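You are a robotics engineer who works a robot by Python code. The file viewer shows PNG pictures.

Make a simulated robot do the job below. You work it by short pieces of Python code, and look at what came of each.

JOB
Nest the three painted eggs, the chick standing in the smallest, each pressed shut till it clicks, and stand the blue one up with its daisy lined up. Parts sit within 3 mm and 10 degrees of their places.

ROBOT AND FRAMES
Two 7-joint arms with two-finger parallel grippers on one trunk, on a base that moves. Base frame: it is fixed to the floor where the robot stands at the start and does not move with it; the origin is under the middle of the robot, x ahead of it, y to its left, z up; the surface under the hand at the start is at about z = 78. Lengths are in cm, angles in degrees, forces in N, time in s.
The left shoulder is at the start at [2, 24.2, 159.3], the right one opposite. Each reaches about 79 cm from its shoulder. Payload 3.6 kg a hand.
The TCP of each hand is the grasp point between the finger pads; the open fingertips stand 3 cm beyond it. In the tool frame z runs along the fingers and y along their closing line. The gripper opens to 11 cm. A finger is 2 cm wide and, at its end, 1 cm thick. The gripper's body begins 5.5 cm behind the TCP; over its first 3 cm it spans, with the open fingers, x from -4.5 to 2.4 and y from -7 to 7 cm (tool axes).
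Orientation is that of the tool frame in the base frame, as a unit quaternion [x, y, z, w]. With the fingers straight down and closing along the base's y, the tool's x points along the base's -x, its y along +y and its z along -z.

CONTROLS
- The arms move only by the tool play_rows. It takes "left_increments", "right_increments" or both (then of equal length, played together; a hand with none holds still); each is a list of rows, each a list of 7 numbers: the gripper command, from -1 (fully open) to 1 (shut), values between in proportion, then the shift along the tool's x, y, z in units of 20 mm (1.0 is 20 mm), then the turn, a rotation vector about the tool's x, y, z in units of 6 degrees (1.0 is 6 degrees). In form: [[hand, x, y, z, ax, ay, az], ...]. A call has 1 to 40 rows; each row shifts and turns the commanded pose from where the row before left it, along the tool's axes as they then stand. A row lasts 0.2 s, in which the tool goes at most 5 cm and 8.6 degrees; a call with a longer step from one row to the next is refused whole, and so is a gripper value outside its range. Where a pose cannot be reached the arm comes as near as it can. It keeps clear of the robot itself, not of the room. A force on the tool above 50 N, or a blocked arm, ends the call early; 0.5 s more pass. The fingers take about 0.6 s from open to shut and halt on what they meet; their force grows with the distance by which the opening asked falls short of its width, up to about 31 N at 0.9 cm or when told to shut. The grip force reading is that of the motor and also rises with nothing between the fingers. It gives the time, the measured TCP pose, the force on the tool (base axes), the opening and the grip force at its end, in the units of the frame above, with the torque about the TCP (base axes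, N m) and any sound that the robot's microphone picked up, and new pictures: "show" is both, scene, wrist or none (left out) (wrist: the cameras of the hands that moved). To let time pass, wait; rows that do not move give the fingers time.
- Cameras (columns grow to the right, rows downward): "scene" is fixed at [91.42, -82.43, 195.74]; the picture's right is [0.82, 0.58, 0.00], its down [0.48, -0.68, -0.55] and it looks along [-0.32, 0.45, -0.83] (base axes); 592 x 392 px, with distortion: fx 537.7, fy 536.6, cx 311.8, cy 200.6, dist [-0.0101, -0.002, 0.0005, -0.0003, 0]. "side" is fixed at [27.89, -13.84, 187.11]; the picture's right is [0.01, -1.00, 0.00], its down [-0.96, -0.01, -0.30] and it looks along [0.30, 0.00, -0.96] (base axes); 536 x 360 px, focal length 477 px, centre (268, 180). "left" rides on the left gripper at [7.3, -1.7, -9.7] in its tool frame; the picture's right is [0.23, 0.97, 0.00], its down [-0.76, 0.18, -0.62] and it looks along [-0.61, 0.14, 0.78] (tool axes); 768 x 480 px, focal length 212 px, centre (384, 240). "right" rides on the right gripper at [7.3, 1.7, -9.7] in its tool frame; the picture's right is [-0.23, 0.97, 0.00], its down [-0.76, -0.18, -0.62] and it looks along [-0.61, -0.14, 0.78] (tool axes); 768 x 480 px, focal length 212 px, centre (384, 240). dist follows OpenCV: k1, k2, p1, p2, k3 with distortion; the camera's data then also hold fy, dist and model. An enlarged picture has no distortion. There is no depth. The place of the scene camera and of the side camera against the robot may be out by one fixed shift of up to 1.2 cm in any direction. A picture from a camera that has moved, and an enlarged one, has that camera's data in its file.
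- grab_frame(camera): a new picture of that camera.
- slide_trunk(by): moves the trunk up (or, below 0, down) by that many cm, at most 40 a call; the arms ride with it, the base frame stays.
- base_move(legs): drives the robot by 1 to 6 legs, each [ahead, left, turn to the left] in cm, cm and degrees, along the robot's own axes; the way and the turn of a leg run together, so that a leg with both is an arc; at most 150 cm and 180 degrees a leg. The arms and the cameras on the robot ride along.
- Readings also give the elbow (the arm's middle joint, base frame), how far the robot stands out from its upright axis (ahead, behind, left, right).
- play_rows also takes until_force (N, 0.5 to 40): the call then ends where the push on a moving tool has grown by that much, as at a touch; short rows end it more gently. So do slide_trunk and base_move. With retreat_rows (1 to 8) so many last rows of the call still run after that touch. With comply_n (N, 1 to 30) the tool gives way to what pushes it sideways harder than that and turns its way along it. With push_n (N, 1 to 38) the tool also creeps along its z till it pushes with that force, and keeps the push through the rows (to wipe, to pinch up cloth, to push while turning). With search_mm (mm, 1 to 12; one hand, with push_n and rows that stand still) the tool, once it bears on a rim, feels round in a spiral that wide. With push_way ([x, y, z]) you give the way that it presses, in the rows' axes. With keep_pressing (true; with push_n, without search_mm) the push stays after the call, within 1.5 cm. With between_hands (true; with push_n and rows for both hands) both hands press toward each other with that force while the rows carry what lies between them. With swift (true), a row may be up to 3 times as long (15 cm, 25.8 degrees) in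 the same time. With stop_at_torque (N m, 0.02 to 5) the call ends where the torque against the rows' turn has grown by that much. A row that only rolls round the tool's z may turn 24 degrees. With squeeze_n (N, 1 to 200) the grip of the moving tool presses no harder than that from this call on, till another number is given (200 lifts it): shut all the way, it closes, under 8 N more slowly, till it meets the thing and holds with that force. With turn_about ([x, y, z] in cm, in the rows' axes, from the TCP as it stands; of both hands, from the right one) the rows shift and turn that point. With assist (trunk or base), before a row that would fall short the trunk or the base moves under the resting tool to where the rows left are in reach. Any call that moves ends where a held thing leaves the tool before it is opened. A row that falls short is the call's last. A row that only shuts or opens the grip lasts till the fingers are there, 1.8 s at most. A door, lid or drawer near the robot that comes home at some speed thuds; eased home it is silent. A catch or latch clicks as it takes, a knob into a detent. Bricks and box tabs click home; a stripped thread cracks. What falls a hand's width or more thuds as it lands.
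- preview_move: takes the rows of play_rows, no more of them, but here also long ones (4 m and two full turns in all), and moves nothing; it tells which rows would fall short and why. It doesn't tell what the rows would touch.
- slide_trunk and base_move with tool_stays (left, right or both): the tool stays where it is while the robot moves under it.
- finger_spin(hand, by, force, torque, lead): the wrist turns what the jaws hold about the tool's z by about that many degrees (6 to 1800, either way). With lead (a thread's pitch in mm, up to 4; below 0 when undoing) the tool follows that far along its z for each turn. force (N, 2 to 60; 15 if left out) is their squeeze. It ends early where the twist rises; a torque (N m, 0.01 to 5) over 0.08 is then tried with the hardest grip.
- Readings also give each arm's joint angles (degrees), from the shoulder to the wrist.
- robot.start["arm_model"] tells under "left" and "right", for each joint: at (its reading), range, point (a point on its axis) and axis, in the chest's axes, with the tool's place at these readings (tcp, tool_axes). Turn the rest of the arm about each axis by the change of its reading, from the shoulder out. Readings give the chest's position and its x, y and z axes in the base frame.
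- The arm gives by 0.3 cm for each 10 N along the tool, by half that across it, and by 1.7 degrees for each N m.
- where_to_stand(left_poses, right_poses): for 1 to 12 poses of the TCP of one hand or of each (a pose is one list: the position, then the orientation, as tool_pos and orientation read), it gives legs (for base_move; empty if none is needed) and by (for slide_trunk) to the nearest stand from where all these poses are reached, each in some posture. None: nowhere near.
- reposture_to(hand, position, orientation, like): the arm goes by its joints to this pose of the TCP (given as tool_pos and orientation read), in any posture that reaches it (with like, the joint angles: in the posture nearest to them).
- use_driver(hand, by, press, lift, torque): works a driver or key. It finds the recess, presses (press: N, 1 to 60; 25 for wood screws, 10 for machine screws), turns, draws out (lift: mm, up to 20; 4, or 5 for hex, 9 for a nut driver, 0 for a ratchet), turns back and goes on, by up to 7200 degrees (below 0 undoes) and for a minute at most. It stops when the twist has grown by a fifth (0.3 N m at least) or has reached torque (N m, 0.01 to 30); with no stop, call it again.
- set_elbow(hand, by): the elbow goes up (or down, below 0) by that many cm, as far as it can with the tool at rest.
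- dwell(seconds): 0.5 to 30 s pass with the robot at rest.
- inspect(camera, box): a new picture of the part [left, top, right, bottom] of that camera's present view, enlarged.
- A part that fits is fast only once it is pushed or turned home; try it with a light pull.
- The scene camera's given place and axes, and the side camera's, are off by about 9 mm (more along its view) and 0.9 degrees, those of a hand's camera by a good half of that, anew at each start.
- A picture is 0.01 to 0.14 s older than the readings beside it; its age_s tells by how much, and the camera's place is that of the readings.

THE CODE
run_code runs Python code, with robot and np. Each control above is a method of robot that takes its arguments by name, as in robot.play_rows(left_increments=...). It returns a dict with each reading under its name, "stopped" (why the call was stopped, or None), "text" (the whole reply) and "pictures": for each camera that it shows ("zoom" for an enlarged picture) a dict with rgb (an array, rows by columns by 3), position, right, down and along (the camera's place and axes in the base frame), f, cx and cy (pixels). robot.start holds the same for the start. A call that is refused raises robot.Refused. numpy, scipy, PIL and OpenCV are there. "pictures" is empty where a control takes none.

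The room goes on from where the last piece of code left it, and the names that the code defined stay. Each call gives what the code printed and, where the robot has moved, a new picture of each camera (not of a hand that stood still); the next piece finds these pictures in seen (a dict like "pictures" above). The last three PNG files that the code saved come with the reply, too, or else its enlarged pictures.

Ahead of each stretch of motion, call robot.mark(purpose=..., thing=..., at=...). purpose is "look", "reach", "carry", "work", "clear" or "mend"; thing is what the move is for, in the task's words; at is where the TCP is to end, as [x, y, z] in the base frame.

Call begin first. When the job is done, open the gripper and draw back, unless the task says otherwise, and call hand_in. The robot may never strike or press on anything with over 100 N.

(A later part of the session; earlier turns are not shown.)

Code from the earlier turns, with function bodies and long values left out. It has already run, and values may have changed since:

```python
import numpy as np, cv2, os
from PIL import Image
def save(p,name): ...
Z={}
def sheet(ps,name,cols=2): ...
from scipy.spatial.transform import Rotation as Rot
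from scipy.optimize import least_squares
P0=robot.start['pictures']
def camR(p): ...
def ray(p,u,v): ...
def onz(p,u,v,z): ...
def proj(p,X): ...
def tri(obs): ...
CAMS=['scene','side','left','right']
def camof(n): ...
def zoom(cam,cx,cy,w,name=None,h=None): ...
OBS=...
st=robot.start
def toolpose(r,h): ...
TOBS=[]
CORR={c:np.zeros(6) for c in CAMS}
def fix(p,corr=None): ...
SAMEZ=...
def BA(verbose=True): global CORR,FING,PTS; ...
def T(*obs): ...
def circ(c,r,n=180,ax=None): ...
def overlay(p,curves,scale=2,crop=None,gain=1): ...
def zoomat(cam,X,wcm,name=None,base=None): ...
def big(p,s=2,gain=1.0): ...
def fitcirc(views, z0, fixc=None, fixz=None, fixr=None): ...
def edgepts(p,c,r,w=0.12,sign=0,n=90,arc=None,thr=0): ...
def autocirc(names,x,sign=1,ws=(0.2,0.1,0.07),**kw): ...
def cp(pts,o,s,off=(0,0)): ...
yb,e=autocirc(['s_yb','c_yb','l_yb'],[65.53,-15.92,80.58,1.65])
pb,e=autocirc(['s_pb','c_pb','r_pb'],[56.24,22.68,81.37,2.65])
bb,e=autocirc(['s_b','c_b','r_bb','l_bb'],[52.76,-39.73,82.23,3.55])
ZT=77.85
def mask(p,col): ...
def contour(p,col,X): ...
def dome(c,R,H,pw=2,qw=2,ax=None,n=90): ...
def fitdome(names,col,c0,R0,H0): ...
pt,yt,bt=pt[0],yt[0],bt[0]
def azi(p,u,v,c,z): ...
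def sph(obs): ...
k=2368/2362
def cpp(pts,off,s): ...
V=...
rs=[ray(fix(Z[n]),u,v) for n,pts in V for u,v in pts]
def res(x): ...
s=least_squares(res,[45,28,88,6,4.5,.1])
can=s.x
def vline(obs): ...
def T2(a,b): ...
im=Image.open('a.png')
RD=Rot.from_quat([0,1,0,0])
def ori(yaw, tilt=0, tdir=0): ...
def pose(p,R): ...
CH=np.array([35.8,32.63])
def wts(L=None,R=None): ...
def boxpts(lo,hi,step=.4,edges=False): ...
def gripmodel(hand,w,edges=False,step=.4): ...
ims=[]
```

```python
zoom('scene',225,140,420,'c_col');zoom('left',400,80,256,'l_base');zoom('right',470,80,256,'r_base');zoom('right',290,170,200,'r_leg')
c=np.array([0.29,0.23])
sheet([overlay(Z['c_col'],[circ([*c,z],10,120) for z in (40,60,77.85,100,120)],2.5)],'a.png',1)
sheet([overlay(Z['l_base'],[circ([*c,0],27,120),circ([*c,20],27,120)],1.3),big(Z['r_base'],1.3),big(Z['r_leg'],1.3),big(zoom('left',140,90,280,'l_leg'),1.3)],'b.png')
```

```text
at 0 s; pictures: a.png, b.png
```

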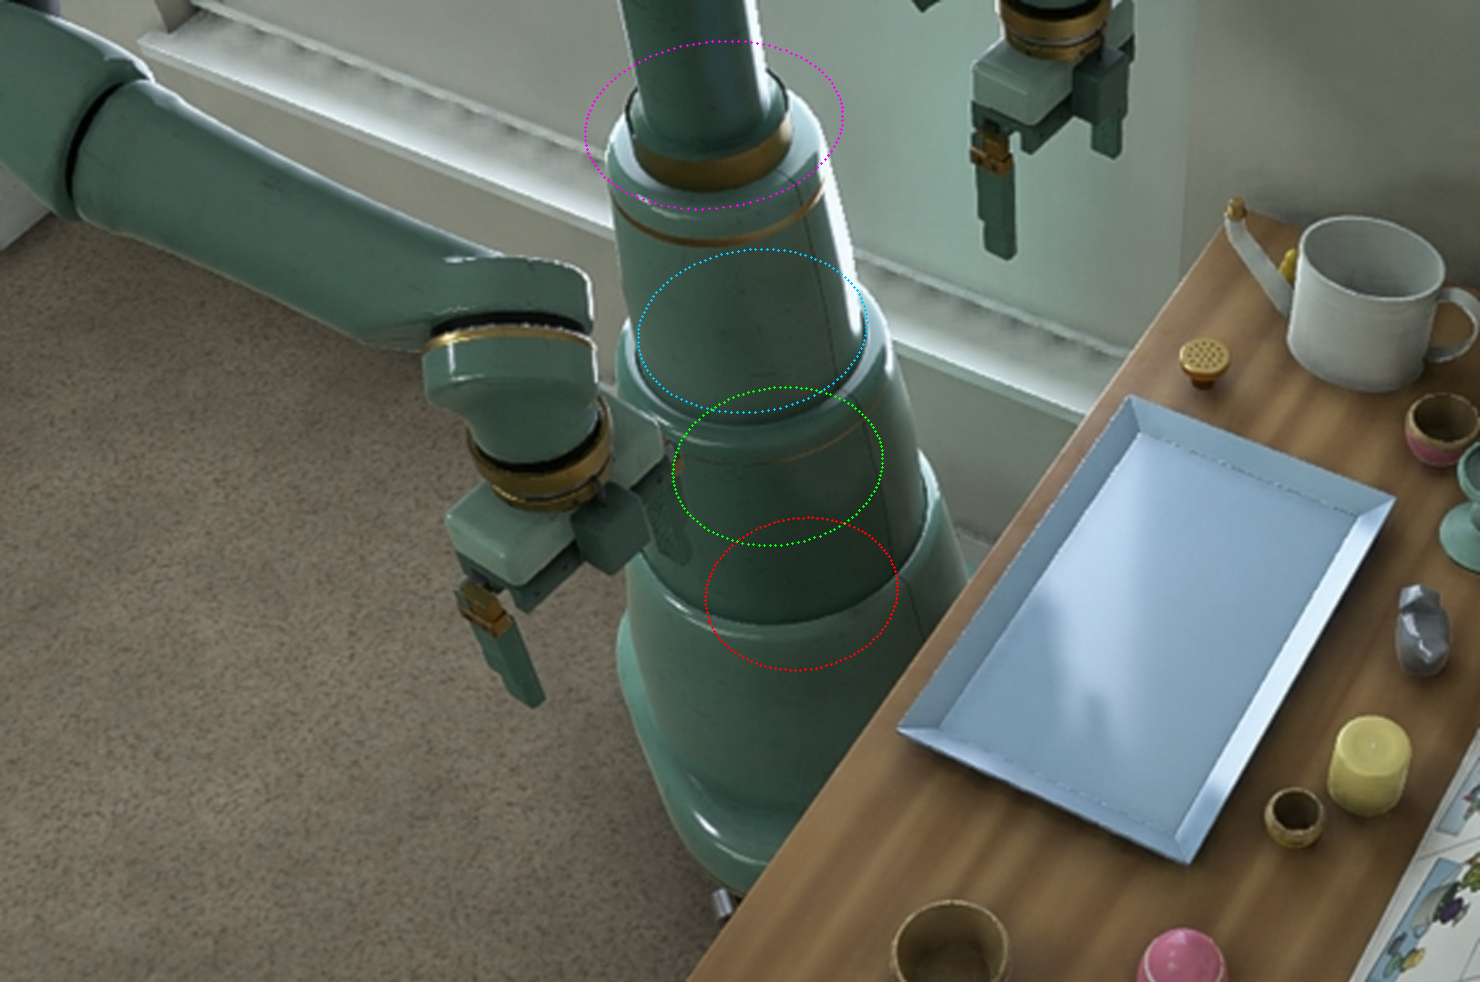

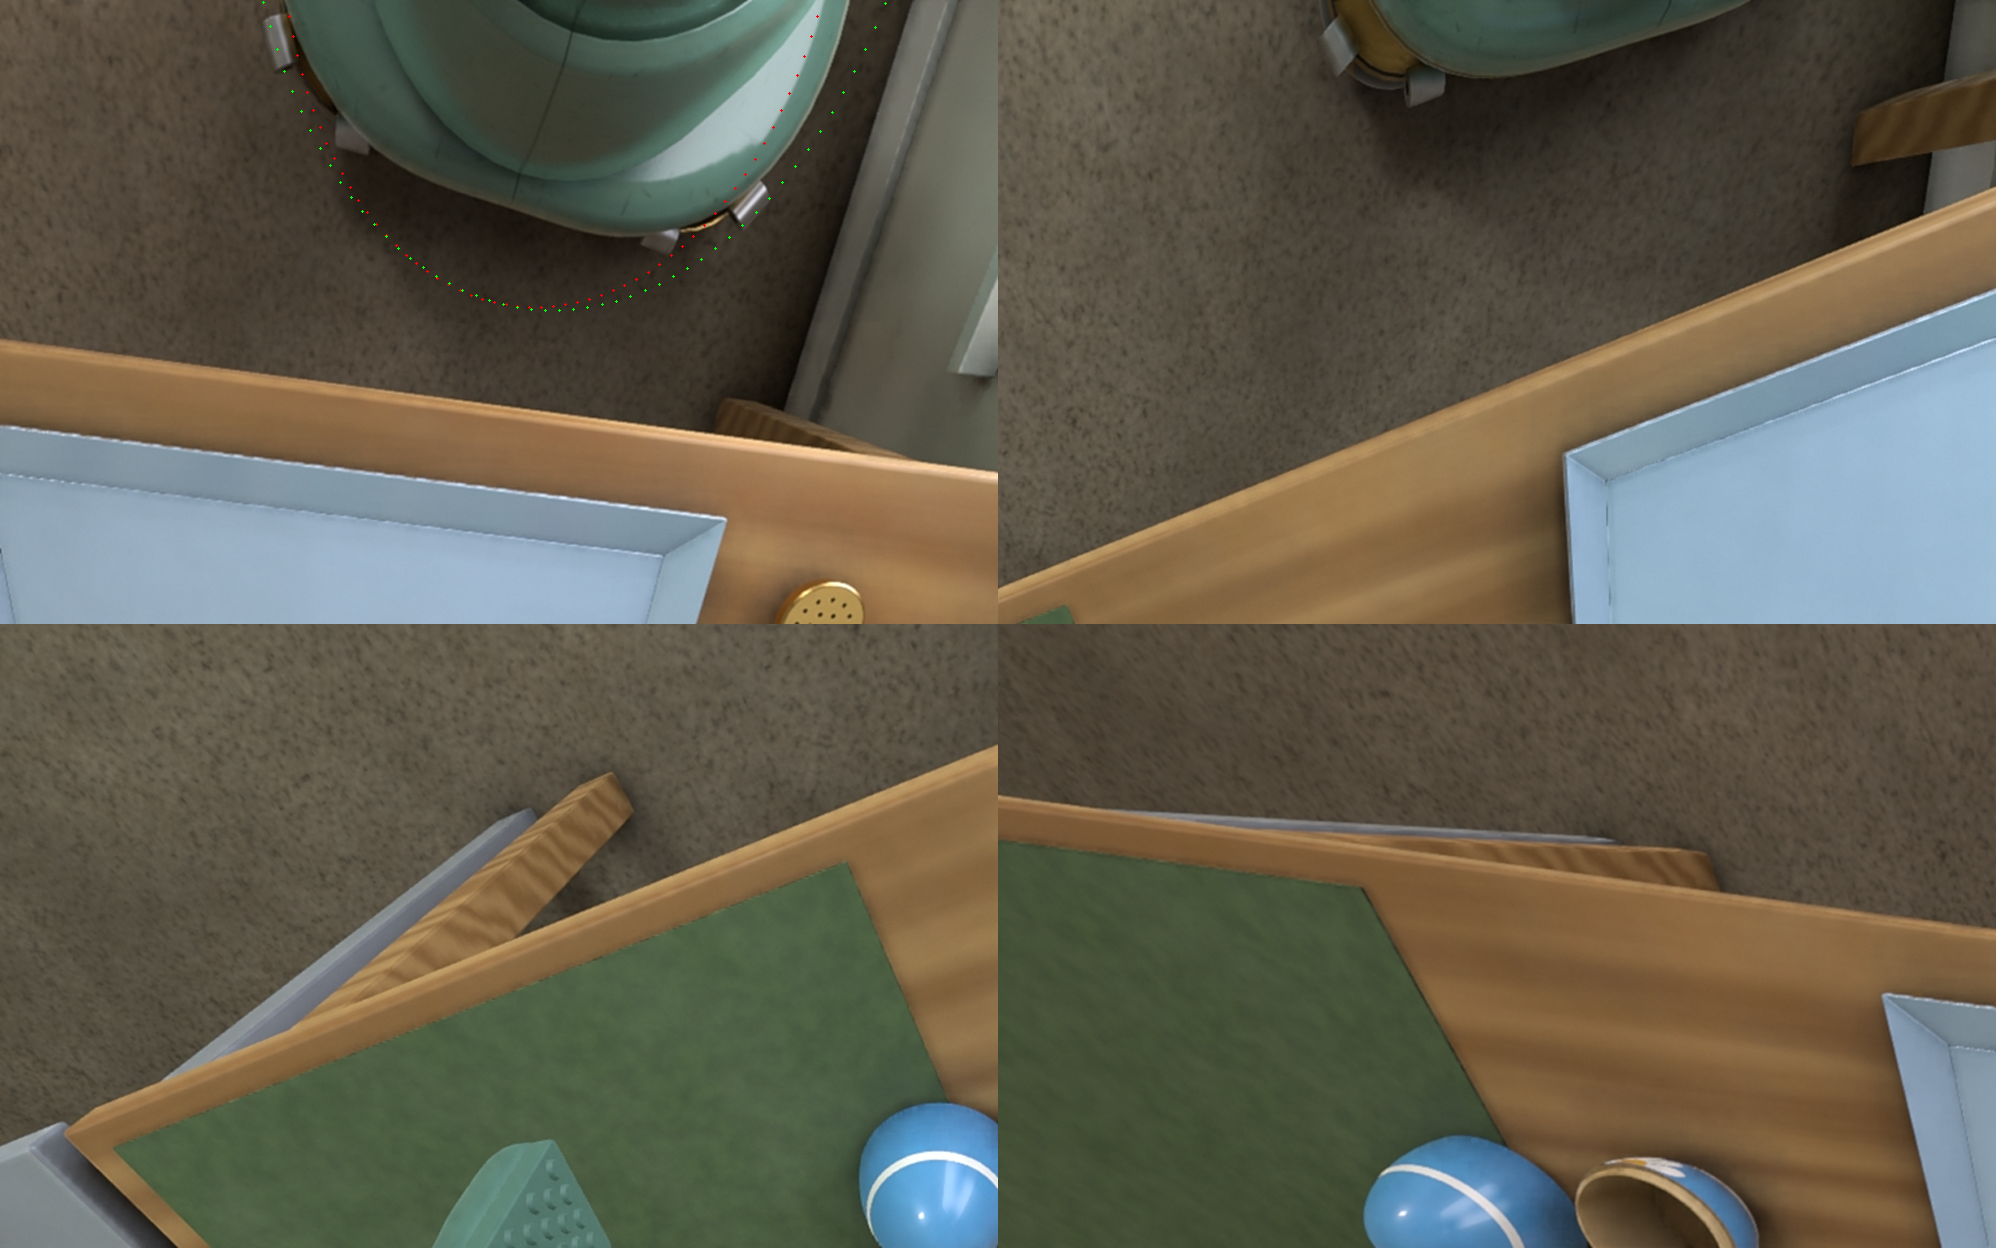

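```python
AM=st['arm_model']
def fk(h,q):
    m=AM[h];R=np.eye(3);t=np.zeros(3);pts=[]
    for i in range(7):
        a=np.array(m['axis'][i]);a=a/np.linalg.norm(a);p=np.array(m['point'][i])
        pts.append(R@p+t)
        Ri=cv2.Rodrigues(a*np.radians(q[i]-m['at'][i]))[0]
        t=t+R@(p-Ri@p);R=R@Ri
    return R@np.array(m['tcp'])+t,R@np.array(m['tool_axes']).T,np.array(pts)
def ik(h,p,Rt,chest,q0,pull=None):
    cpos,hd=chest;Rc=Rot.from_euler('z',hd,degrees=True).as_matrix()
    pl=Rc.T@(np.array(p)-cpos);Rl=Rc.T@Rt.as_matrix();rg=np.array(AM[h]['range']);mid=rg.mean(1);half=(rg[:,1]-rg[:,0])/2
    def res(q):
        t,R,_=fk(h,q)
        return np.concatenate([t-pl,30*cv2.Rodrigues(Rl.T@R)[0].ravel(),0.15*((q-mid)/half)**3])
    s=least_squares(res,np.clip(q0,rg[:,0]+.1,rg[:,1]-.1),bounds=(rg[:,0],rg[:,1]))
    t,R,pts=fk(h,s.x)
    return s.x,np.abs(s.fun[:6]).max(),pts@Rc.T+cpos
np.set_printoptions(precision=1)
for stand in [(20,-40,-30,-42),(20.5,-40.5,-25,-44)]:
    ch=(np.array([stand[0],stand[1]-.3,159.3+stand[3]]),stand[2]);q=AM['left']['at'];print(stand)
    for n,p,y in [('hover',[48,-59,100],-30),('mid',[58,0,99],50),('chick up',[*CH,97],116),('chick',[*CH,83],116),('yb',[65.5,-15.9,84],30),('yt',[79.5,-47.2,82],-40),('yb',[65.5,-15.9,84],20),('pb',[56.2,22.5,85],60),('pt',[65.6,-30.6,82],0),('bb',[52.8,-39.7,86],0),('bt',[55.2,-51.6,82],-172),('bb up',[52.8,-39.7,93],0)]:
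        q,e,pts=ik('left',p,ori(y),ch,q);print(' ',n,q,round(e,2),'elbow',pts[3],round(np.linalg.norm(pts[5]-pts[1]),1))
np.set_printoptions(precision=2)
print('window edge',vline([('l_wall',331,155),('l_wall',760,187),('c_col',1191/2.5,5/2.5),('c_col',1181/2.5,270/2.5)]))
r0=fix(P0['right'])
for n,u,v in [('tbl corner',204,208),('bird',178,254),('green disc',145,290),('rod',125,343),('rod2',25,440)]: print(n,onz(r0,u,v,80))
print('white thing',onz(fix(P0['scene']),0,84,0),onz(fix(P0['scene']),28,60,0))
print('stage2',fitcirc([(Z['c_col'],[(616/2.5,370/2.5),(893/2.5,350/2.5),(745/2.5,445/2.5)])],74,fixc=[.29,.23]),fitcirc([(Z['c_col'],[(690/2.5,461/2.5),(745/2.5,466/2.5),(860/2.5,425/2.5),(810/2.5,453/2.5)])],72,fixc=[.29,.23]))
r=robot.preview_move(left_increments=[[-1,-3,-5,0,0,0,0]]);print(r)
```

```text
(20, -40, -30, -42)
  hover [101.3   9.4 -98.4 104.9 128.8 -97.2 123.5] 0.0 elbow [ 61.5 -33.7 123.1] 41.2
  mid [ 64.4 132.  -78.9 128.  123.9 -87.  101.9] 0.0 elbow [ 31.9   9.8 125.9] 31.6
  chick up [  70.1  147.  -109.7   68.1  142.2  -82.4   82.5] 0.0 elbow [ 23.1   8.2 124.8] 53.0
  chick [  94.8  143.7 -120.4   58.8  123.   -76.1   80.8] 0.0 elbow [ 23.7   9.2 113.9] 55.2
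  yb [ 40.9  90.8 -70.6 120.1  95.9 -75.8 114.2] 0.0 elbow [ 51.4   5.6 116.2] 35.1
  yt [  57.8   22.7  -55.6   57.2   89.5 -109.    50.6] 0.0 elbow [ 61.2 -24.8 102.9] 55.5
  yb [-27.6  75.3   7.9 120.1  96.9 -95.3 106.3] 0.0 elbow [ 48.1   6.4 109.3] 35.1
  pb [ -36.7   39.2   78.    78.7   93.  -131.1   74.3] 0.0 elbow [33.6  5.1 99. ] 50.1
  pt [ 41.5  62.9 -63.1 115.   94.8 -99.8 109.3] 0.0 elbow [ 57.4  -3.3 105.8] 37.2
  bb [  70.    47.5  -95.8  132.    97.6 -101.4  147.9] 0.0 elbow [ 63.1 -13.  109.1] 29.8
  bt [ 68.2  26.2 -94.5 104.9  97.3 -98.2 -30.9] 0.0 elbow [ 62.9 -24.2 106.2] 41.3
  bb up [  92.6   47.2 -105.2  136.7  110.3  -95.4  148.8] 0.0 elbow [ 64.5 -13.8 117.6] 27.7
(20.5, -40.5, -25, -44)
  hover [103.3   4.7 -96.3 101.8 132.4 -99.1 120.9] 0.0 elbow [ 60.1 -32.9 122.2] 42.4
  mid [ 60.3 125.8 -69.7 126.4 128.3 -91.4 104.4] 0.0 elbow [ 31.7  10.4 124.1] 32.3
  chick up [  90.3  145.   -88.4   70.3  125.6 -111.7  102.7] 0.0 elbow [ 19.4   8.8 115.3] 52.4
  chick [  92.8  139.7 -116.7   63.6  122.   -79.    85.8] 0.0 elbow [ 21.9   9.7 112.9] 54.1
  yb [ 50.8  85.5 -73.6 119.3 100.7 -85.3 115.4] 0.0 elbow [ 49.7   6.4 112.6] 35.4
  yt [  64.3   17.9  -64.1   53.    94.5 -107.2   49.1] 0.0 elbow [ 60.9 -25.1 103.3] 56.3
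  yb [ 14.6  82.7 -34.5 119.3 100.9 -91.4 106.4] 0.0 elbow [ 48.9   6.6 110.5] 35.4
  pb [  76.2  119.3 -109.2   80.2  123.3  -71.6   60.9] 0.0 elbow [ 33.   11.6 117.5] 49.7
  pt [ 58.8  59.7 -79.3 113.9  98.9 -97.7 109. ] 0.0 elbow [ 57.7  -3.3 106.4] 37.7
  bb [  78.4   42.3 -100.2  130.9  101.9  -98.9  145.9] 0.0 elbow [ 62.6 -12.9 109.8] 30.3
  bt [  66.4   21.6  -89.1  103.7  100.5 -106.2  -30.9] 0.0 elbow [ 61.2 -23.4 103.3] 41.7
  bb up [  98.8   41.6 -106.8  134.4  114.7  -92.7  144.8] 0.0 elbow [ 63.1 -13.4 118.3] 28.7
window edge (array([19.65, 39.86]), array([ 0.04, -0.04, -0.37,  0.38]))
tbl corner [ 42.14 -90.82  80.  ]
bird [  53.04 -108.71   80.  ]
green disc [  63.85 -131.99   80.  ]
rod [  91.05 -172.64   80.  ]
rod2 [ 235.12 -474.34   80.  ]
white thing [-161.81   -9.01    0.  ] [-164.96   11.26    0.  ]
stage2 (array([ 0.29,  0.23, 76.21, 12.32]), 0.03520955152639315) (array([ 0.29,  0.23, 73.37, 12.14]), 0.17363897156513364)
{'stopped': None, 'text': 'every row is in reach', 'every row is in reach': '', 'pictures': {}}
at 0 s; pictures: scene, side
```

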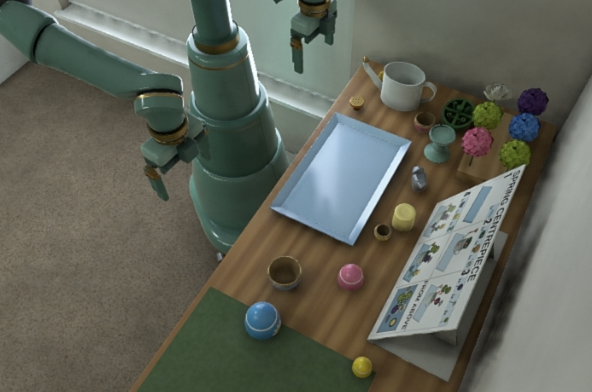

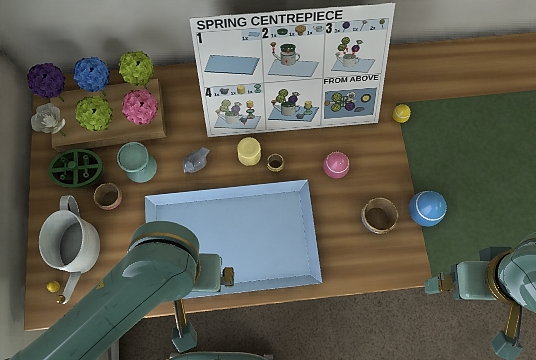

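```python
print(robot.preview_move(left_increments=[[-1,-20,0,0,0,0,15]])['text'])
print(robot.preview_move(left_increments=[[-1,-20,0,0,0,0,0],[-1,0,0,0,0,0,15]])['text'])
print(robot.preview_move(left_increments=[[-1,0,0,0,0,0,15],[-1,-20,0,0,0,0,0]])['text'])
from scipy.spatial.transform import Slerp
from scipy.ndimage import gaussian_filter1d
S=dict(st)
def upd(r,show=True):
    global S
    S.update({k:v for k,v in r.items() if k!='pictures'})
    if show: print('\n'.join(l for l in r['text'].split('\n') if not l.startswith(('right_o','right_f','right_w','right_g','right_j','right_e','stands','chest ax'))))
    return r
def gw(w): return float(np.clip(1-2*w/11.0,-1,1))
def ori_of(y): return y if isinstance(y,Rot) else ori(y)
def plan(p0,R0,wps,g,v=3.5,w=7.5,blend=1.5,ramp=3):
    """wps: list of (pos, yaw or Rot); g: value or (g0,g1); corners are rounded, speed ramps up and down"""
    P=[np.array(p0,float)]+[np.array(p,float) for p,_ in wps];Rs=Rot.concatenate([R0]+[ori_of(y) for _,y in wps])
    dur=[max(np.linalg.norm(P[i+1]-P[i])/v,np.degrees((Rs[i].inv()*Rs[i+1]).magnitude())/w,1e-3) for i in range(len(wps))]
    tk=np.concatenate([[0],np.cumsum(dur)]);Tt=tk[-1];N=600;ts=np.linspace(0,Tt,N)
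    X=np.stack([np.interp(ts,tk,np.array(P)[:,k]) for k in range(3)],1)
    if len(wps)>1 and blend>0:
        Xe=np.concatenate([2*X[0]-X[:0:-1],X,2*X[-1]-X[-2::-1]]);X=gaussian_filter1d(Xe,min(blend/v/Tt*N,N/5),axis=0)[N-1:2*N-1]
    n=1
    while True:
        k=np.arange(n)+.5;sp=np.minimum(1,np.minimum(k,n-k)/ramp) if ramp else np.ones(n)
        if sp.sum()>=Tt-1e-9: break
        n+=1
    tt=np.clip(np.concatenate([[0],np.cumsum(sp)])/sp.sum()*Tt,0,Tt)
    Xs=np.stack([np.interp(tt,ts,X[:,k]) for k in range(3)],1);Rr=Slerp(tk,Rs)(tt)
    rows=[]
    for i in range(n):
        gg=g if np.isscalar(g) else (g[0] if (i+1)/n<=g[2] else g[1])
        rows.append([float(gg)]+[float(a) for a in Rr[i].inv().apply(Xs[i+1]-Xs[i])/2]+[float(a) for a in np.degrees((Rr[i].inv()*Rr[i+1]).as_rotvec())/6])
    return rows,Xs,Rr
def go(wps,g,hand='left',dry=False,v=3.5,w=7.5,blend=1.5,ramp=3,extra=[],start=None,**kw):
    p0,R0=start or toolpose(S,hand)
    rows,Xs,Rr=plan(p0,R0,wps,g,v,w,blend,ramp);rows+=extra
    pv=robot.preview_move(**{hand+'_increments':rows})['text'];print(len(rows),'rows;',pv)
    if dry or 'every row is in reach' not in pv: return Xs,Rr
    return upd(robot.play_rows(**{hand+'_increments':rows},**kw))
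# obstacle clearance near the chick
from scipy.spatial import cKDTree
def ell(z):
    t=np.linspace(0,2*np.pi,200);c,s=np.cos(can[5]),np.sin(can[5]);a=can[3]*np.cos(t);b=can[4]*np.sin(t)
    return np.stack([can[0]+c*a-s*b,can[1]+s*a+c*b,z+0*t],1)
canP=np.concatenate([ell(z) for z in np.linspace(78,88.35,40)])
sp=PTS['spout']
spP=np.concatenate([circ([sp[0],sp[1],z],r,40) for z,r in [(89.45,.55),(89,.6),(88.5,.6),(88.2,1),(87.9,1),(87,.8),(86,.8)]]+[circ(np.array([33,26.8,85.9])*(1-a)+a*np.array([38.8,27.75,80]),1.1,30) for a in np.linspace(0,1,30)])
U=np.array([np.cos(.1265),np.sin(.1265),0]);Vv=np.array([-U[1],U[0],0])
for yaw in (108,112,116,120):
  for off in (0,.3):
    R=ori(yaw);t=np.array([*CH,83.0])+R.apply([-off,0,0])
    G=np.concatenate([boxpts([-2.4,-5.65,-10.3],[2.4,5.65,-5.5],.2)]+gripmodel('left',3.5,step=.2)[1:]);W=t+R.apply(G)
    print(yaw,off,'can %.2f spout %.2f wall %.2f'%(cKDTree(canP).query(W)[0].min(),cKDTree(spP).query(W)[0].min(),9-((W-[*CH,0])@Vv).max()))
```

```text
left hand would fall short: row 1 (row 1: the arm is stretched; short by 25.4 cm and 57.0 degrees; no clear posture reaches the last pose from here; it does with the base 30.0 cm ahead and 0.0 to the left and the trunk moved by -15.0; with assist the robot looks for a place from which the rows are in reach)
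left hand would fall short: row 1, 2 (row 1: joint 2 at its end (1 is at the shoulder); short by 25.2 cm and 0.0 degrees; no clear posture reaches the last pose from here; it does with the base 30.0 cm ahead and 0.0 to the left and the trunk moved by -15.0; with assist the robot looks for a place from which the rows are in reach)
left hand would fall short: row 2 (row 2: joint 2 at its end (1 is at the shoulder); short by 27.0 cm and 0.0 degrees; no clear posture reaches the last pose from here; it does with the base 0.0 cm ahead and -30.0 to the left; with assist the robot looks for a place from which the rows are in reach)
108 0 can 0.15 spout 1.19 wall 4.21
108 0.3 can 0.17 spout 1.48 wall 3.91
112 0 can 0.22 spout 0.86 wall 4.14
112 0.3 can 0.49 spout 1.15 wall 3.85
116 0 can 0.57 spout 0.54 wall 4.10
116 0.3 can 0.86 spout 0.81 wall 3.81
120 0 can 0.90 spout 0.31 wall 4.08
120 0.3 can 1.20 spout 0.48 wall 3.80
at 0 s; pictures: scene, side
```

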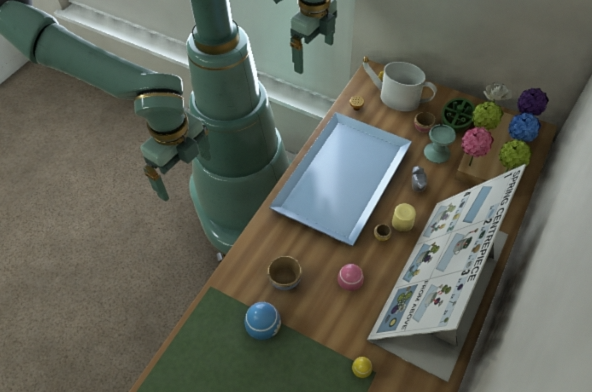

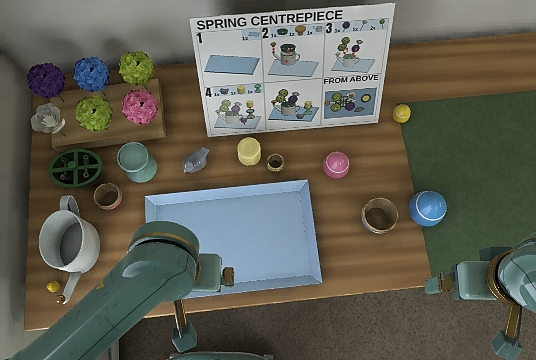

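```python
zoomat('scene',[55.2,-51.5,80],16,'c_bt0')
robot.mark(purpose='reach',thing='chick',at=[35.8,32.6,83.0])
r=upd(robot.base_move(legs=[[14,-24.5,0]]))
if r['stopped'] is None:
    r=upd(robot.slide_trunk(by=-20))
    go([([39,24,96],100),([36.3,31.8,95],115)],gw(3.6),dry=True,v=4.5,w=8)
```

```text
time_s: 3.6
left_tool_pos: [48.68, -26.77, 114.08]
left_orientation: [-0.001, 1.0, 0.0, -0.001]
left_force: [0.1, 0.3, 0.8]
left_wrist_torque: [-0.02, 0.0, -0.02]
left_gripper_width: 10.99
left_gripper_force: 0.0
left_joint angles: [23.6, -4.0, -50.8, 80.6, 58.1, -122.3, 93.8]
left_elbow: [30.16, -4.86, 131.45]
right_tool_pos: [48.41, -69.84, 114.14]
trunk travel left (down, up): [-70.6, 5.8]
robot x, y, heading: [14.16, -24.99, 0.3]
chest position: [13.98, -24.42, 159.19]
time_s: 6.6
left_tool_pos: [48.59, -26.71, 94.15]
left_orientation: [-0.001, 1.0, 0.0, -0.001]
left_force: [-0.4, -0.1, -0.2]
left_wrist_torque: [0.0, 0.0, 0.01]
left_gripper_width: 10.99
left_gripper_force: 0.0
left_joint angles: [23.6, -3.8, -50.8, 82.5, 57.8, -123.5, 94.8]
left_elbow: [30.47, -4.59, 111.36]
right_tool_pos: [48.45, -69.67, 94.11]
trunk travel left (down, up): [-50.6, 25.8]
robot x, y, heading: [14.16, -24.98, 0.3]
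chest position: [14.82, -24.39, 139.39]
18 rows; every row is in reach
at 7 s; pictures: scene, right, left, side, 112_zoom.png
```

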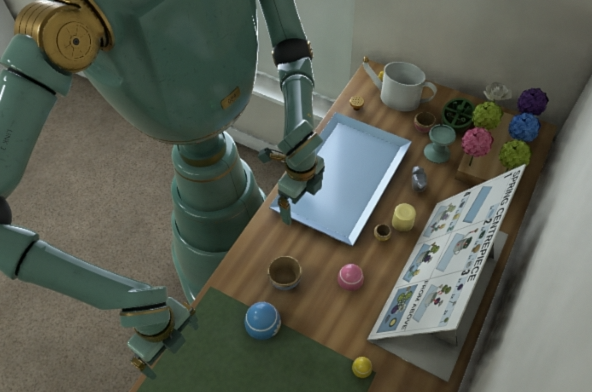

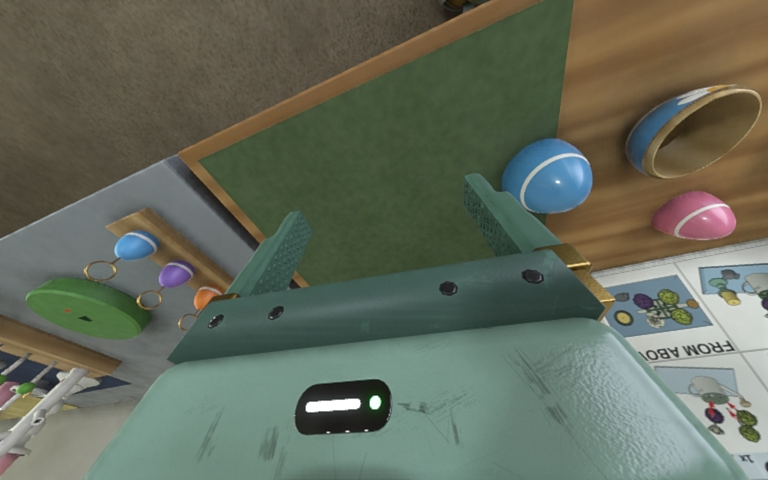

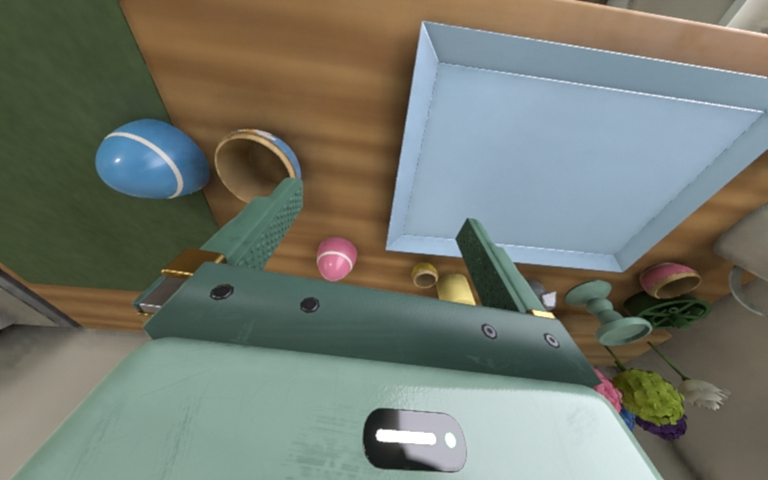

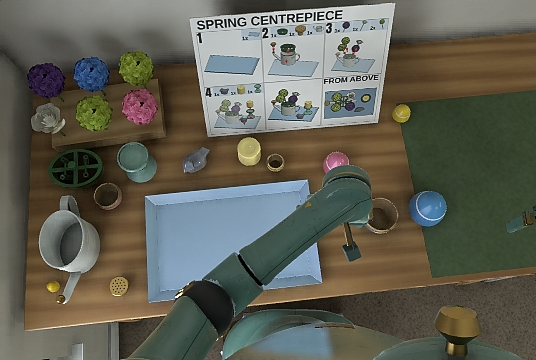

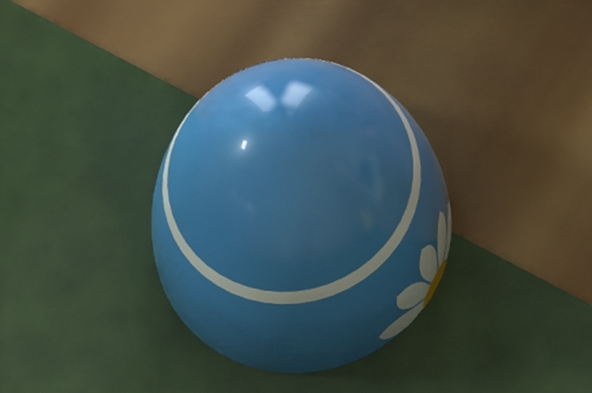

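```python
print(S['chest axes'],S['stands out'])
BASE={}
def refresh(cams=CAMS):
    for c in cams:
        BASE[c]=robot.grab_frame(camera=c)['pictures'][c];BASE[c]['cam']=c
def za(cam,X,w,name=None):
    p=zoomat(cam,X,w,name,BASE[cam]);p['t']=S['time_s']
    if cam in('left','right'): p['tool']=toolpose(S,cam)
    return p
for n in Z: Z[n].setdefault('t',0.0)
refresh()
def tiles(items,name,cols=4):
    ims=[]
    for cam,k,n in items:
        q=fix(BASE[cam]);d=(PTS[k]-q['position'])@q['along']
        p=za(cam,PTS[k],BASE[cam]['rgb'].shape[1]/8*d/q['f'],n);u,v=proj(fix(p),PTS[k]);p['pred']=(u,v)
        M=np.array([[4,0,160-4*u],[0,4,160-4*v]]);im=cv2.warpAffine(np.asarray(p['rgb']).astype(np.uint8),M,(320,320),flags=cv2.INTER_CUBIC)
        cv2.circle(im,(160,160),2,(255,0,0),-1);cv2.putText(im,n,(4,16),0,.55,(255,255,0));ims.append(im)
    sheet(ims,name,cols);return items
IT=tiles([('left',k,'lA_'+k) for k in ['ti1','to1','ti2','to2','ti3','to3','ti4']]+[('side',k,'sA_'+k) for k in ['ti4','to4']]+[('right',k,'rA_'+k) for k in ['card_br3']],'a.png')
for n,c,x,w in [('lA_yb','left',yb,9),('lA_pb','left',pb,16),('lA_bb','left',bb,17),('rA_bb','right',bb,22),('lA_pt','left',pt+[0,0,2,0,0,0,0],14),('lA_bt','left',bt+[0,0,3,0,0,0,0],22),('rA_bt','right',bt+[0,0,3,0,0,0,0],18),('rA_pt','right',pt+[0,0,2,0,0,0,0],16)]: za(c,x[:3],w,n)
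sheet([overlay(Z[n],[circ(x[:3],x[3])],1) for n,x in [('lA_yb',yb),('lA_pb',pb),('lA_bb',bb),('rA_bb',bb)]]+[Z['lA_bt'],Z['rA_bt']],'b.png')
for h in('left','right'):
    for rr,pp in((st,P0),(S,BASE)):
        t,R=toolpose(rr,h);print(h,R.inv().apply(pp[h]['position']-t),np.degrees(Rot.from_matrix(R.inv().as_matrix()@camR(pp[h])).as_rotvec()))
```

```text
[[0.9997, 0.003, -0.0259], [-0.003, 1.0, 0.0001], [0.0259, -0.0001, 0.9997]] [40.2, 31.0, 30.3, 58.7]
left [ 7.26 -1.67 -9.69] [-32.38 -25.9   73.71]
left [ 7.33 -1.9  -9.69] [-32.67 -25.79  73.66]
right [ 7.4   1.65 -9.8 ] [-27.49 -34.48  98.9 ]
right [ 7.33  1.59 -9.79] [-27.44 -34.48  98.87]
at 7 s; pictures: a.png, b.png
```

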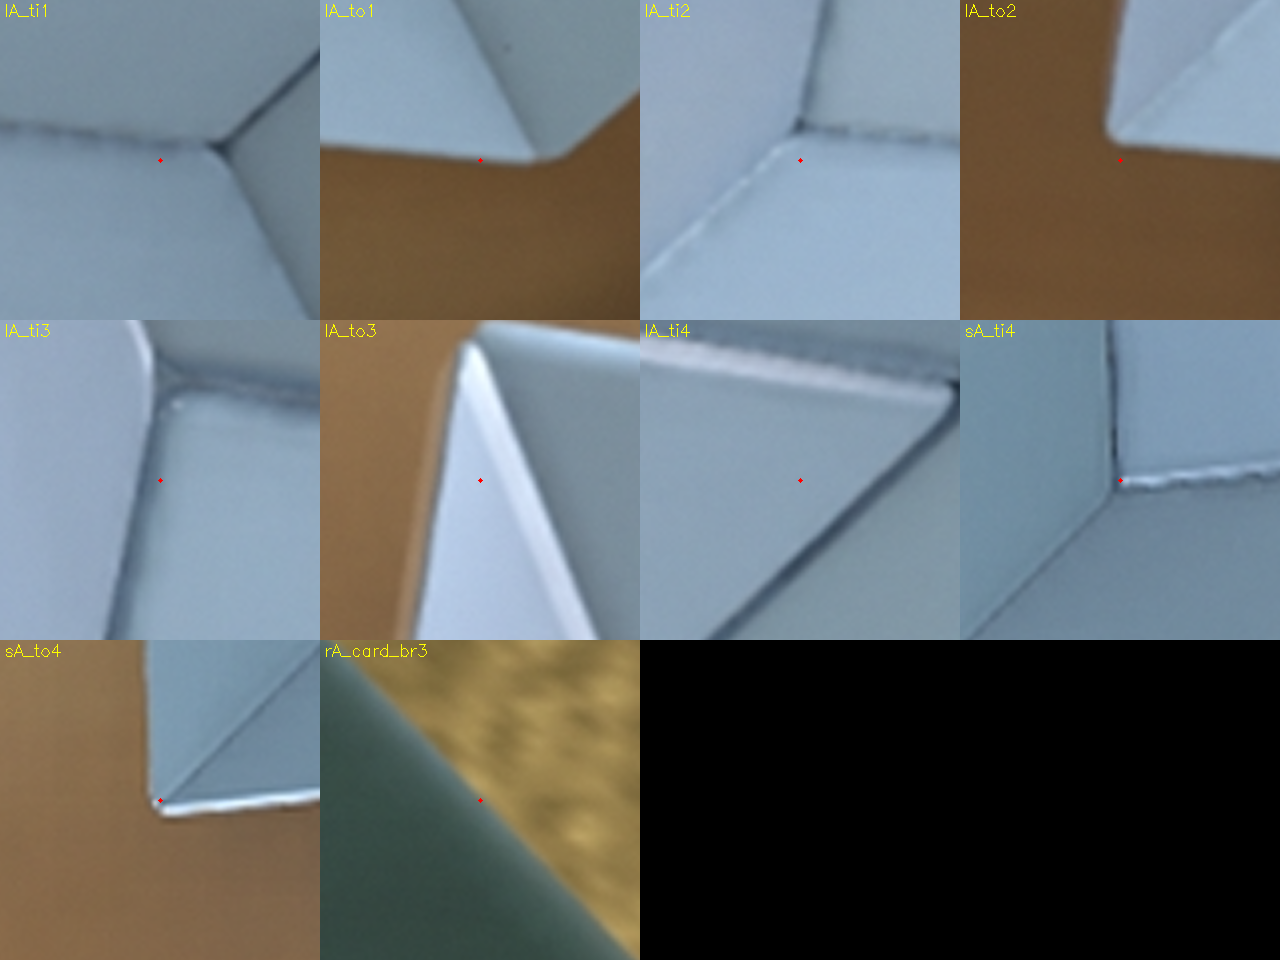

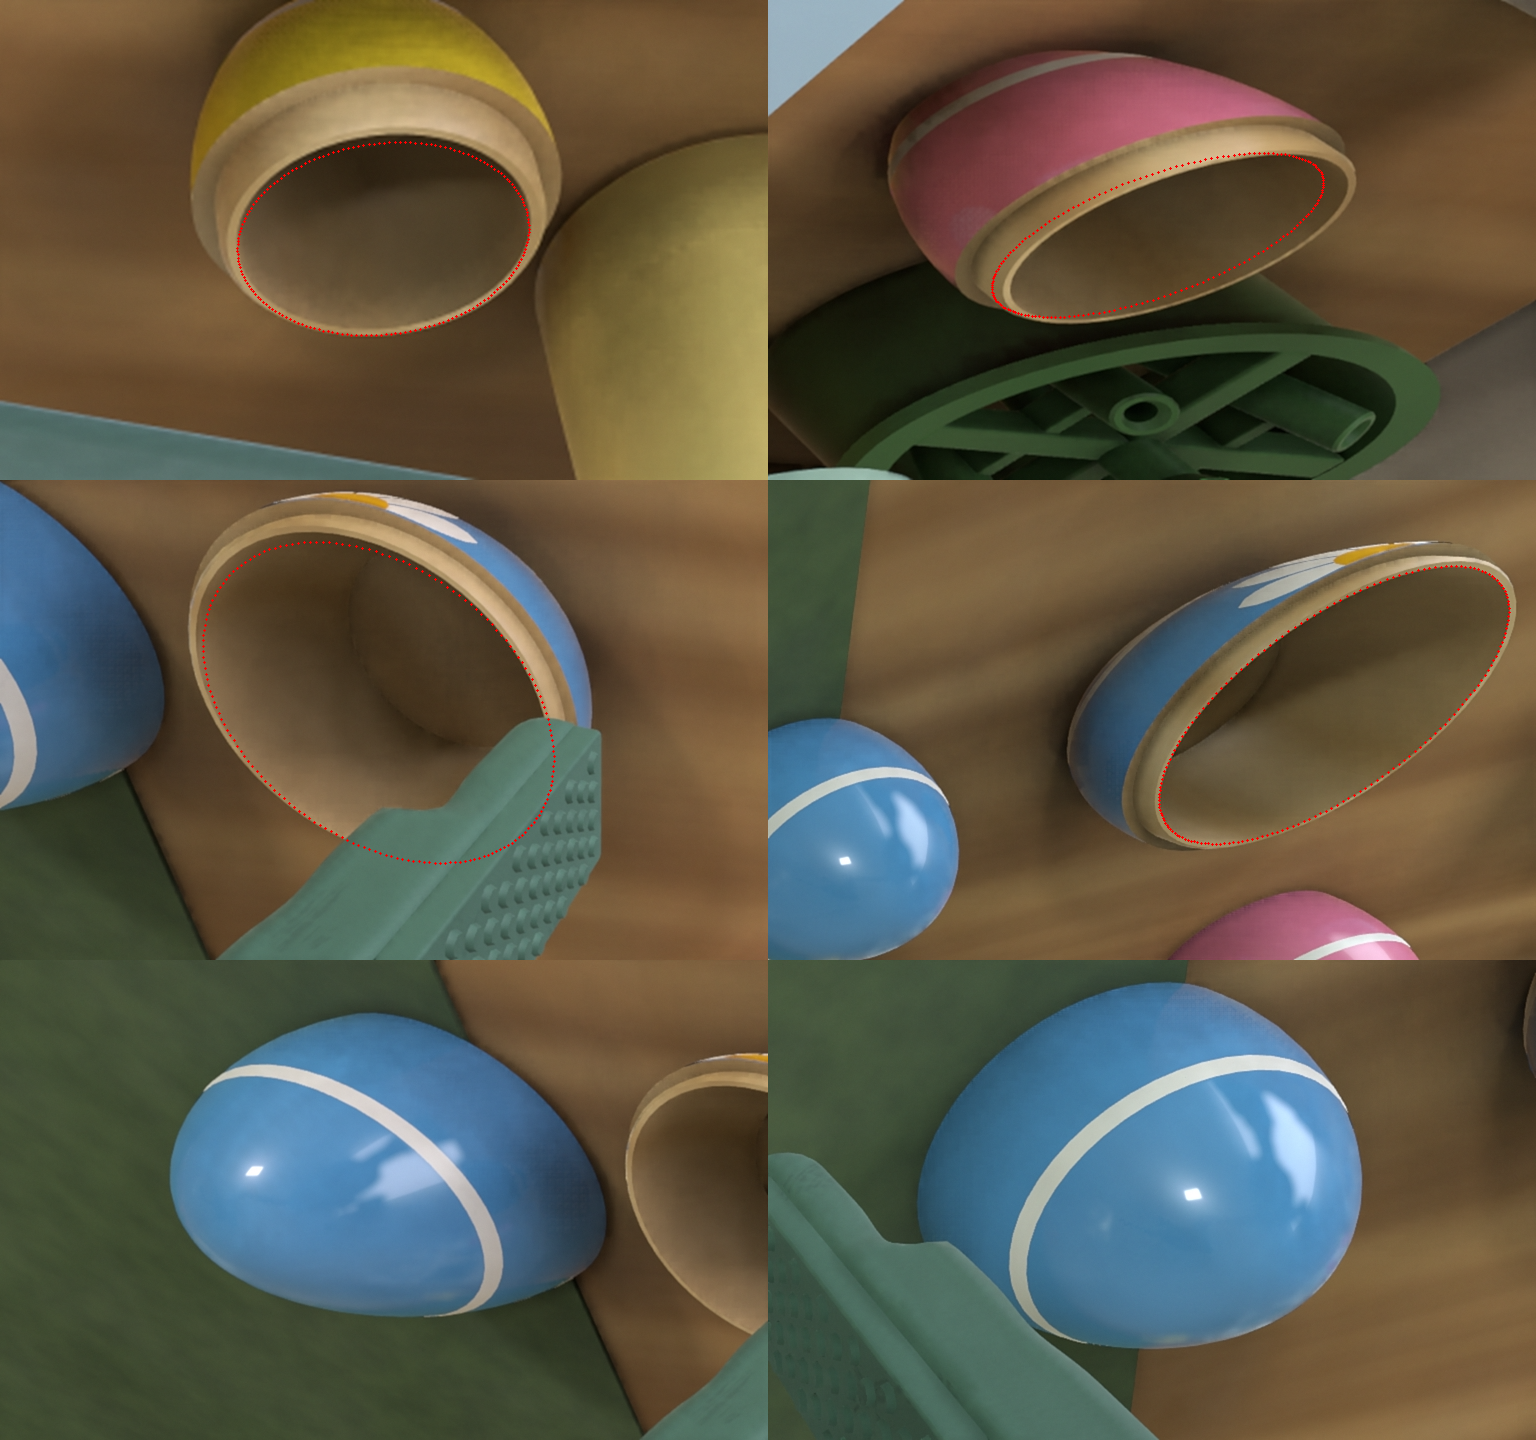

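```python
def mount(h):
    sy=-1 if h=='left' else 1
    M=np.array([[-sy*.2272,.9738,0],[-.7614,-sy*.1777,-.6234],[-.6071,-sy*.1415,.7819]]).T
    U_,S_,Vt=np.linalg.svd(M);return np.array([7.31,sy*1.705,-9.73]),U_@Vt
VIEW={}   # (hand,t) -> [mean tool pos, mean tool rot matrix, nuisance]
def regview(h,t,reading,pic):
    mp,mR=mount(h);R2=camR(pic)@mR.T;t2=np.array(pic['position'])-R2@mp
    t1,R1=reading;Rm=Rot.concatenate([R1,Rot.from_matrix(R2)]).mean().as_matrix()
    VIEW[(h,t)]=[(t1+t2)/2,Rm,np.zeros(6),t1,t2]
for h in('left','right'):
    regview(h,0.0,toolpose(st,h),P0[h]);regview(h,S['time_s'],toolpose(S,h),BASE[h]);P0[h]['t']=0.0;BASE[h]['t']=S['time_s']
def refresh(cams=CAMS):
    for c in cams:
        BASE[c]=robot.grab_frame(camera=c)['pictures'][c];BASE[c]['cam']=c;BASE[c]['t']=S['time_s']
        if c in('left','right') and (c,S['time_s']) not in VIEW: regview(c,S['time_s'],toolpose(S,c),BASE[c])
rod=lambda v:cv2.Rodrigues(np.radians(np.asarray(v,float)))[0]
def truetool(key,nu=None):
    t,R,n=VIEW[key][:3]
    if nu is not None and key in nu: n=nu[key]
    return t+n[:3],rod(n[3:])@R
FIXR={c:camR(P0[c]) for c in('scene','side')}
def campose(p,corr=None,nu=None):
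    h=p['cam'];c=(corr or CORR)[h]
    if h in('left','right'):
        t,R=truetool((h,p['t']),nu);mp,mR=MOUNT[h];o=t+R@mp;R=R@mR
    else: o=np.array(p['position']);R=FIXR[h]
    return o+R@c[:3],R@rod(c[3:])
MOUNT={h:mount(h) for h in('left','right')}
def fix(p,corr=None,nu=None):
    o,R=campose(p,corr,nu);q=dict(p);q['position']=o;q['right'],q['down'],q['along']=R.T;return q
def addobs(d):
    for n,(x,y) in d.items():
        k=n.split('_',1)[1];u,v=Z[n]['pred'];OBS.setdefault(k,[]).append((n,u+(x%320-160)/4,v+(y%320-160)/4))
addobs({'lA_ti1':(219,147),'lA_to1':(545,160),'lA_ti2':(800,127),'lA_to2':(1111,138),'lA_ti3':(165,385),'lA_to3':(470,342),'lA_ti4':(958,388),'sA_ti4':(1113,488),'sA_to4':(157,808)})
CIRC={'yb':yb.copy(),'pb':pb.copy(),'bb':bb.copy()};COBS={k:{} for k in CIRC}
def addcirc(k,n,arc=None,sign=1,ws=(0.3,0.2,0.1,0.07),x=None):
    x=np.array(CIRC[k] if x is None else x,float)
    for w in ws:
        pts=edgepts(Z[n],x,x[3],w,sign,arc=arc);x,e=fitcirc([(Z[n],pts)],x[2],fixz=x[2],fixr=x[3] if w>.15 else None)
    q=fix(Z[n]);d=np.array([np.linalg.norm(onz(q,u,v,x[2])[:2]-x[:2])-x[3] for u,v in pts]);pts=np.array(pts)[np.abs(d)<0.035]
    COBS.setdefault(k,{})[n]=pts;print(k,n,x,len(pts),round(e,3))
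    return x
for k,ns in {'yb':['s_yb','c_yb','l_yb','lA_yb'],'pb':['s_pb','c_pb','r_pb'],'bb':['s_b','c_b','r_bb','l_bb','rA_bb']}.items():
    for n in ns: addcirc(k,n)
addcirc('pb','lA_pb',x=pb+[0,.35,0,0]);addcirc('bb','lA_bb',arc=(100,340))
def BA2(verbose=True):
    global CORR,FING
    names=[k for k in OBS if len(OBS[k])>1];cn=[k for k in CIRC if COBS.get(k)]
    used={(Z[n]['cam'],Z[n]['t']) for k in names for n,_,_ in OBS[k]}|{(Z[n]['cam'],Z[n]['t']) for k in cn for n in COBS[k]}
    vk=[k for k in VIEW if k in used]
    for k in names:
        if k not in PTS: PTS[k]=T(*OBS[k])[0]
    x0=np.concatenate([CORR[c] for c in CAMS]+[FING]+[PTS[k] for k in names]+[CIRC[k] for k in cn]+[VIEW[k][2] for k in vk])
    i1=27+3*len(names);i2=i1+4*len(cn)
    def un(x): return {c:x[6*i:6*i+6] for i,c in enumerate(CAMS)},dict(zip(names,x[27:i1].reshape(-1,3))),dict(zip(cn,x[i1:i2].reshape(-1,4))),dict(zip(vk,x[i2:].reshape(-1,6)))
    def res(x,show=False):
        corr,X,C,nu=un(x);wx,zt,dy=x[24:27];out=[];F={}
        def f(p):
            key=(p['cam'],p['t'] if p['cam'] in MOUNT else 0)
            if key not in F: F[key]=campose(p,corr,nu)
            return F[key]
        def pr(n,Y,u,v,s0,s1,tag):
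            p=Z[n];o,R=f(p);c=(Y-o)@R;e=np.array([p['cx']+p['f']*c[0]/c[2]-u,p['cy']+p['f']*c[1]/c[2]-v])/np.hypot(s0,s1*p['f']/c[2])
            out.append(e)
            if show and np.abs(e).max()>2: print(tag,n,e)
        for k in names:
            for n,u,v in OBS[k]: pr(n,X[k],u,v,1.2,.025,k)
        for n,key,w,sx,sy,u,v in TOBS2:
            t,R=truetool(key,nu);pr(n,t+R@[sx*wx,sy*(w/2+dy),zt],u,v,2,.025,'fing')
        for k in cn:
            for n,pts in COBS[k].items():
                p=Z[n];o,R=f(p);D=np.c_[(pts[:,0]-p['cx'])/p['f'],(pts[:,1]-p['cy'])/p['f'],np.ones(len(pts))]@R.T;c=C[k]
                H=(o+D*((c[2]-o[2])/D[:,2])[:,None])[:,:2]-c[:2];rr=np.linalg.norm(H,axis=1)
                ob=np.sqrt(1+((H/rr[:,None]*D[:,:2]).sum(1)/D[:,2])**2)
                e=(rr-c[3])/ob;out.append(e/0.05)
                if show and np.sqrt(np.mean(e**2))>.03: print('circ',k,n,np.sqrt(np.mean(e**2)))
        for g in SAMEZ:
            zs=np.array([X[k][2] for k in g]);out.append((zs-zs.mean())/0.02)
        for c in CAMS: out.append(corr[c]/([.8,.8,1.1,.6,.6,.6] if c in('scene','side') else [.3,.3,.4,.4,.4,.4]))
        for k in vk: out.append(nu[k]/[.05,.05,.05,.09,.09,.09])
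        out.append([(wx-1)/.1,(zt-3)/.05,dy/.1])
        return np.concatenate(out)
    s=least_squares(res,x0,loss='soft_l1',f_scale=2,max_nfev=15);res(s.x,verbose)
    CORR,X,C,nu=un(s.x);PTS.update(X);CIRC.update(C);FING=s.x[24:27]
    for k in vk: VIEW[k][2]=nu[k]
    sc,sX,sC,sn=un(np.sqrt(np.diag(np.linalg.inv(s.jac.T@s.jac))))
    if verbose:
        print('cost',round(s.cost,1),'fing',FING)
        for c in CAMS: print(c,CORR[c],sc[c])
        for k in ['mat1','spout']+[k for k in names if k.startswith('head')]: print(k,PTS[k],sX[k])
        for k in cn: print(k,CIRC[k],sC[k])
        for k in vk: print(k,nu[k],'read-cam',VIEW[k][3]-VIEW[k][4])
TOBS2=[(n,('left' if t[0][1]>-20 else 'right',0.0),w,sx,sy,u,v) for n,t,w,sx,sy,u,v in TOBS]
import time;t0=time.time();BA2();print(time.time()-t0)
```

```text
yb s_yb [ 65.52 -15.91  80.67   1.69] 90 0.005
yb c_yb [ 65.51 -15.95  80.67   1.69] 90 0.006
yb l_yb [ 65.5  -15.91  80.67   1.69] 90 0.005
yb lA_yb [ 65.39 -15.93  80.67   1.69] 90 0.004
pb s_pb [56.22 22.55 81.53  2.65] 90 0.006
pb c_pb [56.2  22.52 81.53  2.63] 90 0.01
pb r_pb [56.14 22.35 81.53  2.63] 90 0.008
bb s_b [ 52.81 -39.69  82.47   3.64] 87 0.013
bb c_b [ 52.74 -39.72  82.47   3.64] 90 0.01
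bb r_bb [ 52.76 -39.72  82.47   3.63] 88 0.01
bb l_bb [ 52.72 -39.65  82.47   3.63] 88 0.009
bb rA_bb [ 52.72 -39.72  82.47   3.62] 83 0.018
pb lA_pb [56.18 22.99 81.53  2.67] 90 0.012
bb lA_bb [ 52.59 -39.78  82.47   3.63] 86 0.014
cost 35.9 fing [0.97 3.   0.1 ]
scene [ 0.45 -0.06 -0.02  0.58 -0.42  0.09] [0.18 0.13 0.15 0.06 0.08 0.07]
side [-0.11  0.24  0.26  0.08  0.51 -0.43] [0.17 0.17 0.12 0.09 0.09 0.07]
left [-0.05 -0.01  0.08  0.52 -0.22 -0.7 ] [0.03 0.04 0.07 0.09 0.08 0.08]
right [ 0.23  0.34 -0.13  0.43  0.   -0.1 ] [0.03 0.04 0.07 0.1  0.09 0.08]
mat1 [ 39.21 -51.67  78.05] [0.06 0.05 0.09]
spout [32.68 26.67 89.57] [0.09 0.11 0.12]
yb [ 65.4  -16.03  80.76   1.68] [0.06 0.05 0.08 0.  ]
pb [56.16 22.34 81.68  2.63] [0.08 0.08 0.09 0.  ]
bb [ 52.65 -39.74  82.59   3.63] [0.05 0.04 0.08 0.  ]
('left', 0.0) [-0.03 -0.03  0.01 -0.02  0.06  0.  ] read-cam [-0.05 -0.01  0.04]
('left', 6.6) [ 0.05  0.01 -0.   -0.02 -0.04  0.02] read-cam [0.01 0.16 0.03]
('right', 0.0) [-0.01  0.02 -0.01  0.01  0.03 -0.05] read-cam [ 0.09  0.05 -0.07]
('right', 6.6) [-0.02 -0.01  0.01  0.01 -0.01  0.03] read-cam [ 0.03  0.11 -0.06]
1.3518009185791016
at 7 s; pictures: none, as the robot has not moved
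```

```python
HEAD=[('s_chick2',cp([(988,676),(1111,672),(1050,619),(1045,733),(1092,632),(1003,715)],(0,0),1,(768,480))),('l_chick2',[(349,272),(510,262),(438,203),(420,335),(485,222),(372,228),(372,316),(482,310)]),('c_chick2',[(265,167),(307,124),(304,207),(278,137),(275,194)])]
hd,e=sph(HEAD);print(hd,e)
CH=hd[:2].copy();Rg=ori(115);tg=np.array([*CH,83.1])+Rg.apply([-.25,0,0]);print(tg)
robot.mark(purpose='reach',thing='chick',at=[float(a) for a in tg])
r=go([([38,26,96],108),([tg[0],tg[1],95],115),([tg[0],tg[1],90],115)],gw(3.6),v=4.5,w=8,ramp=4)
refresh()
ims=[za('left',[*CH,80],9,'lB_chick'),za('left',PTS['spout'],9,'lB_sp'),za('scene',[*CH,88],30,'cB'),za('side',[*CH,88],30,'sB')]
t,R=truetool(('left',S['time_s']))
sheet([overlay(ims[0],[circ(hd[:3],hd[3]),hd[:3]],1),overlay(ims[1],[spP[:200]],1),overlay(ims[2],[t+p@R.T for p in gripmodel('left',3.6,True,.3)],1),overlay(BASE['left'],[ell(88.45)],1)],'a.png')
```

```text
[35.8  32.4  80.52  0.81] 0.066449275421119
[35.69 32.63 83.1 ]
21 rows; every row is in reach
time_s: 11.1
left_tool_pos: [35.64, 32.54, 90.01]
left_orientation: [0.844, -0.536, -0.001, -0.001]
left_force: [0.7, 0.4, 0.3]
left_wrist_torque: [-0.01, -0.02, 0.0]
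left_gripper_width: 3.63
left_gripper_force: 0.1
left_joint angles: [-16.4, 32.5, 29.3, 84.4, 68.2, -101.6, 118.7]
left_elbow: [11.4, 17.94, 114.23]
right_tool_pos: [48.48, -69.66, 94.07]
left joints allow a turn about the tool's z of: [300.0, -160.0]
trunk travel left (down, up): [-50.6, 25.8]
robot x, y, heading: [14.16, -24.98, 0.3]
chest position: [14.87, -24.34, 139.27]
at 11 s; pictures: scene, left, side, a.png
```

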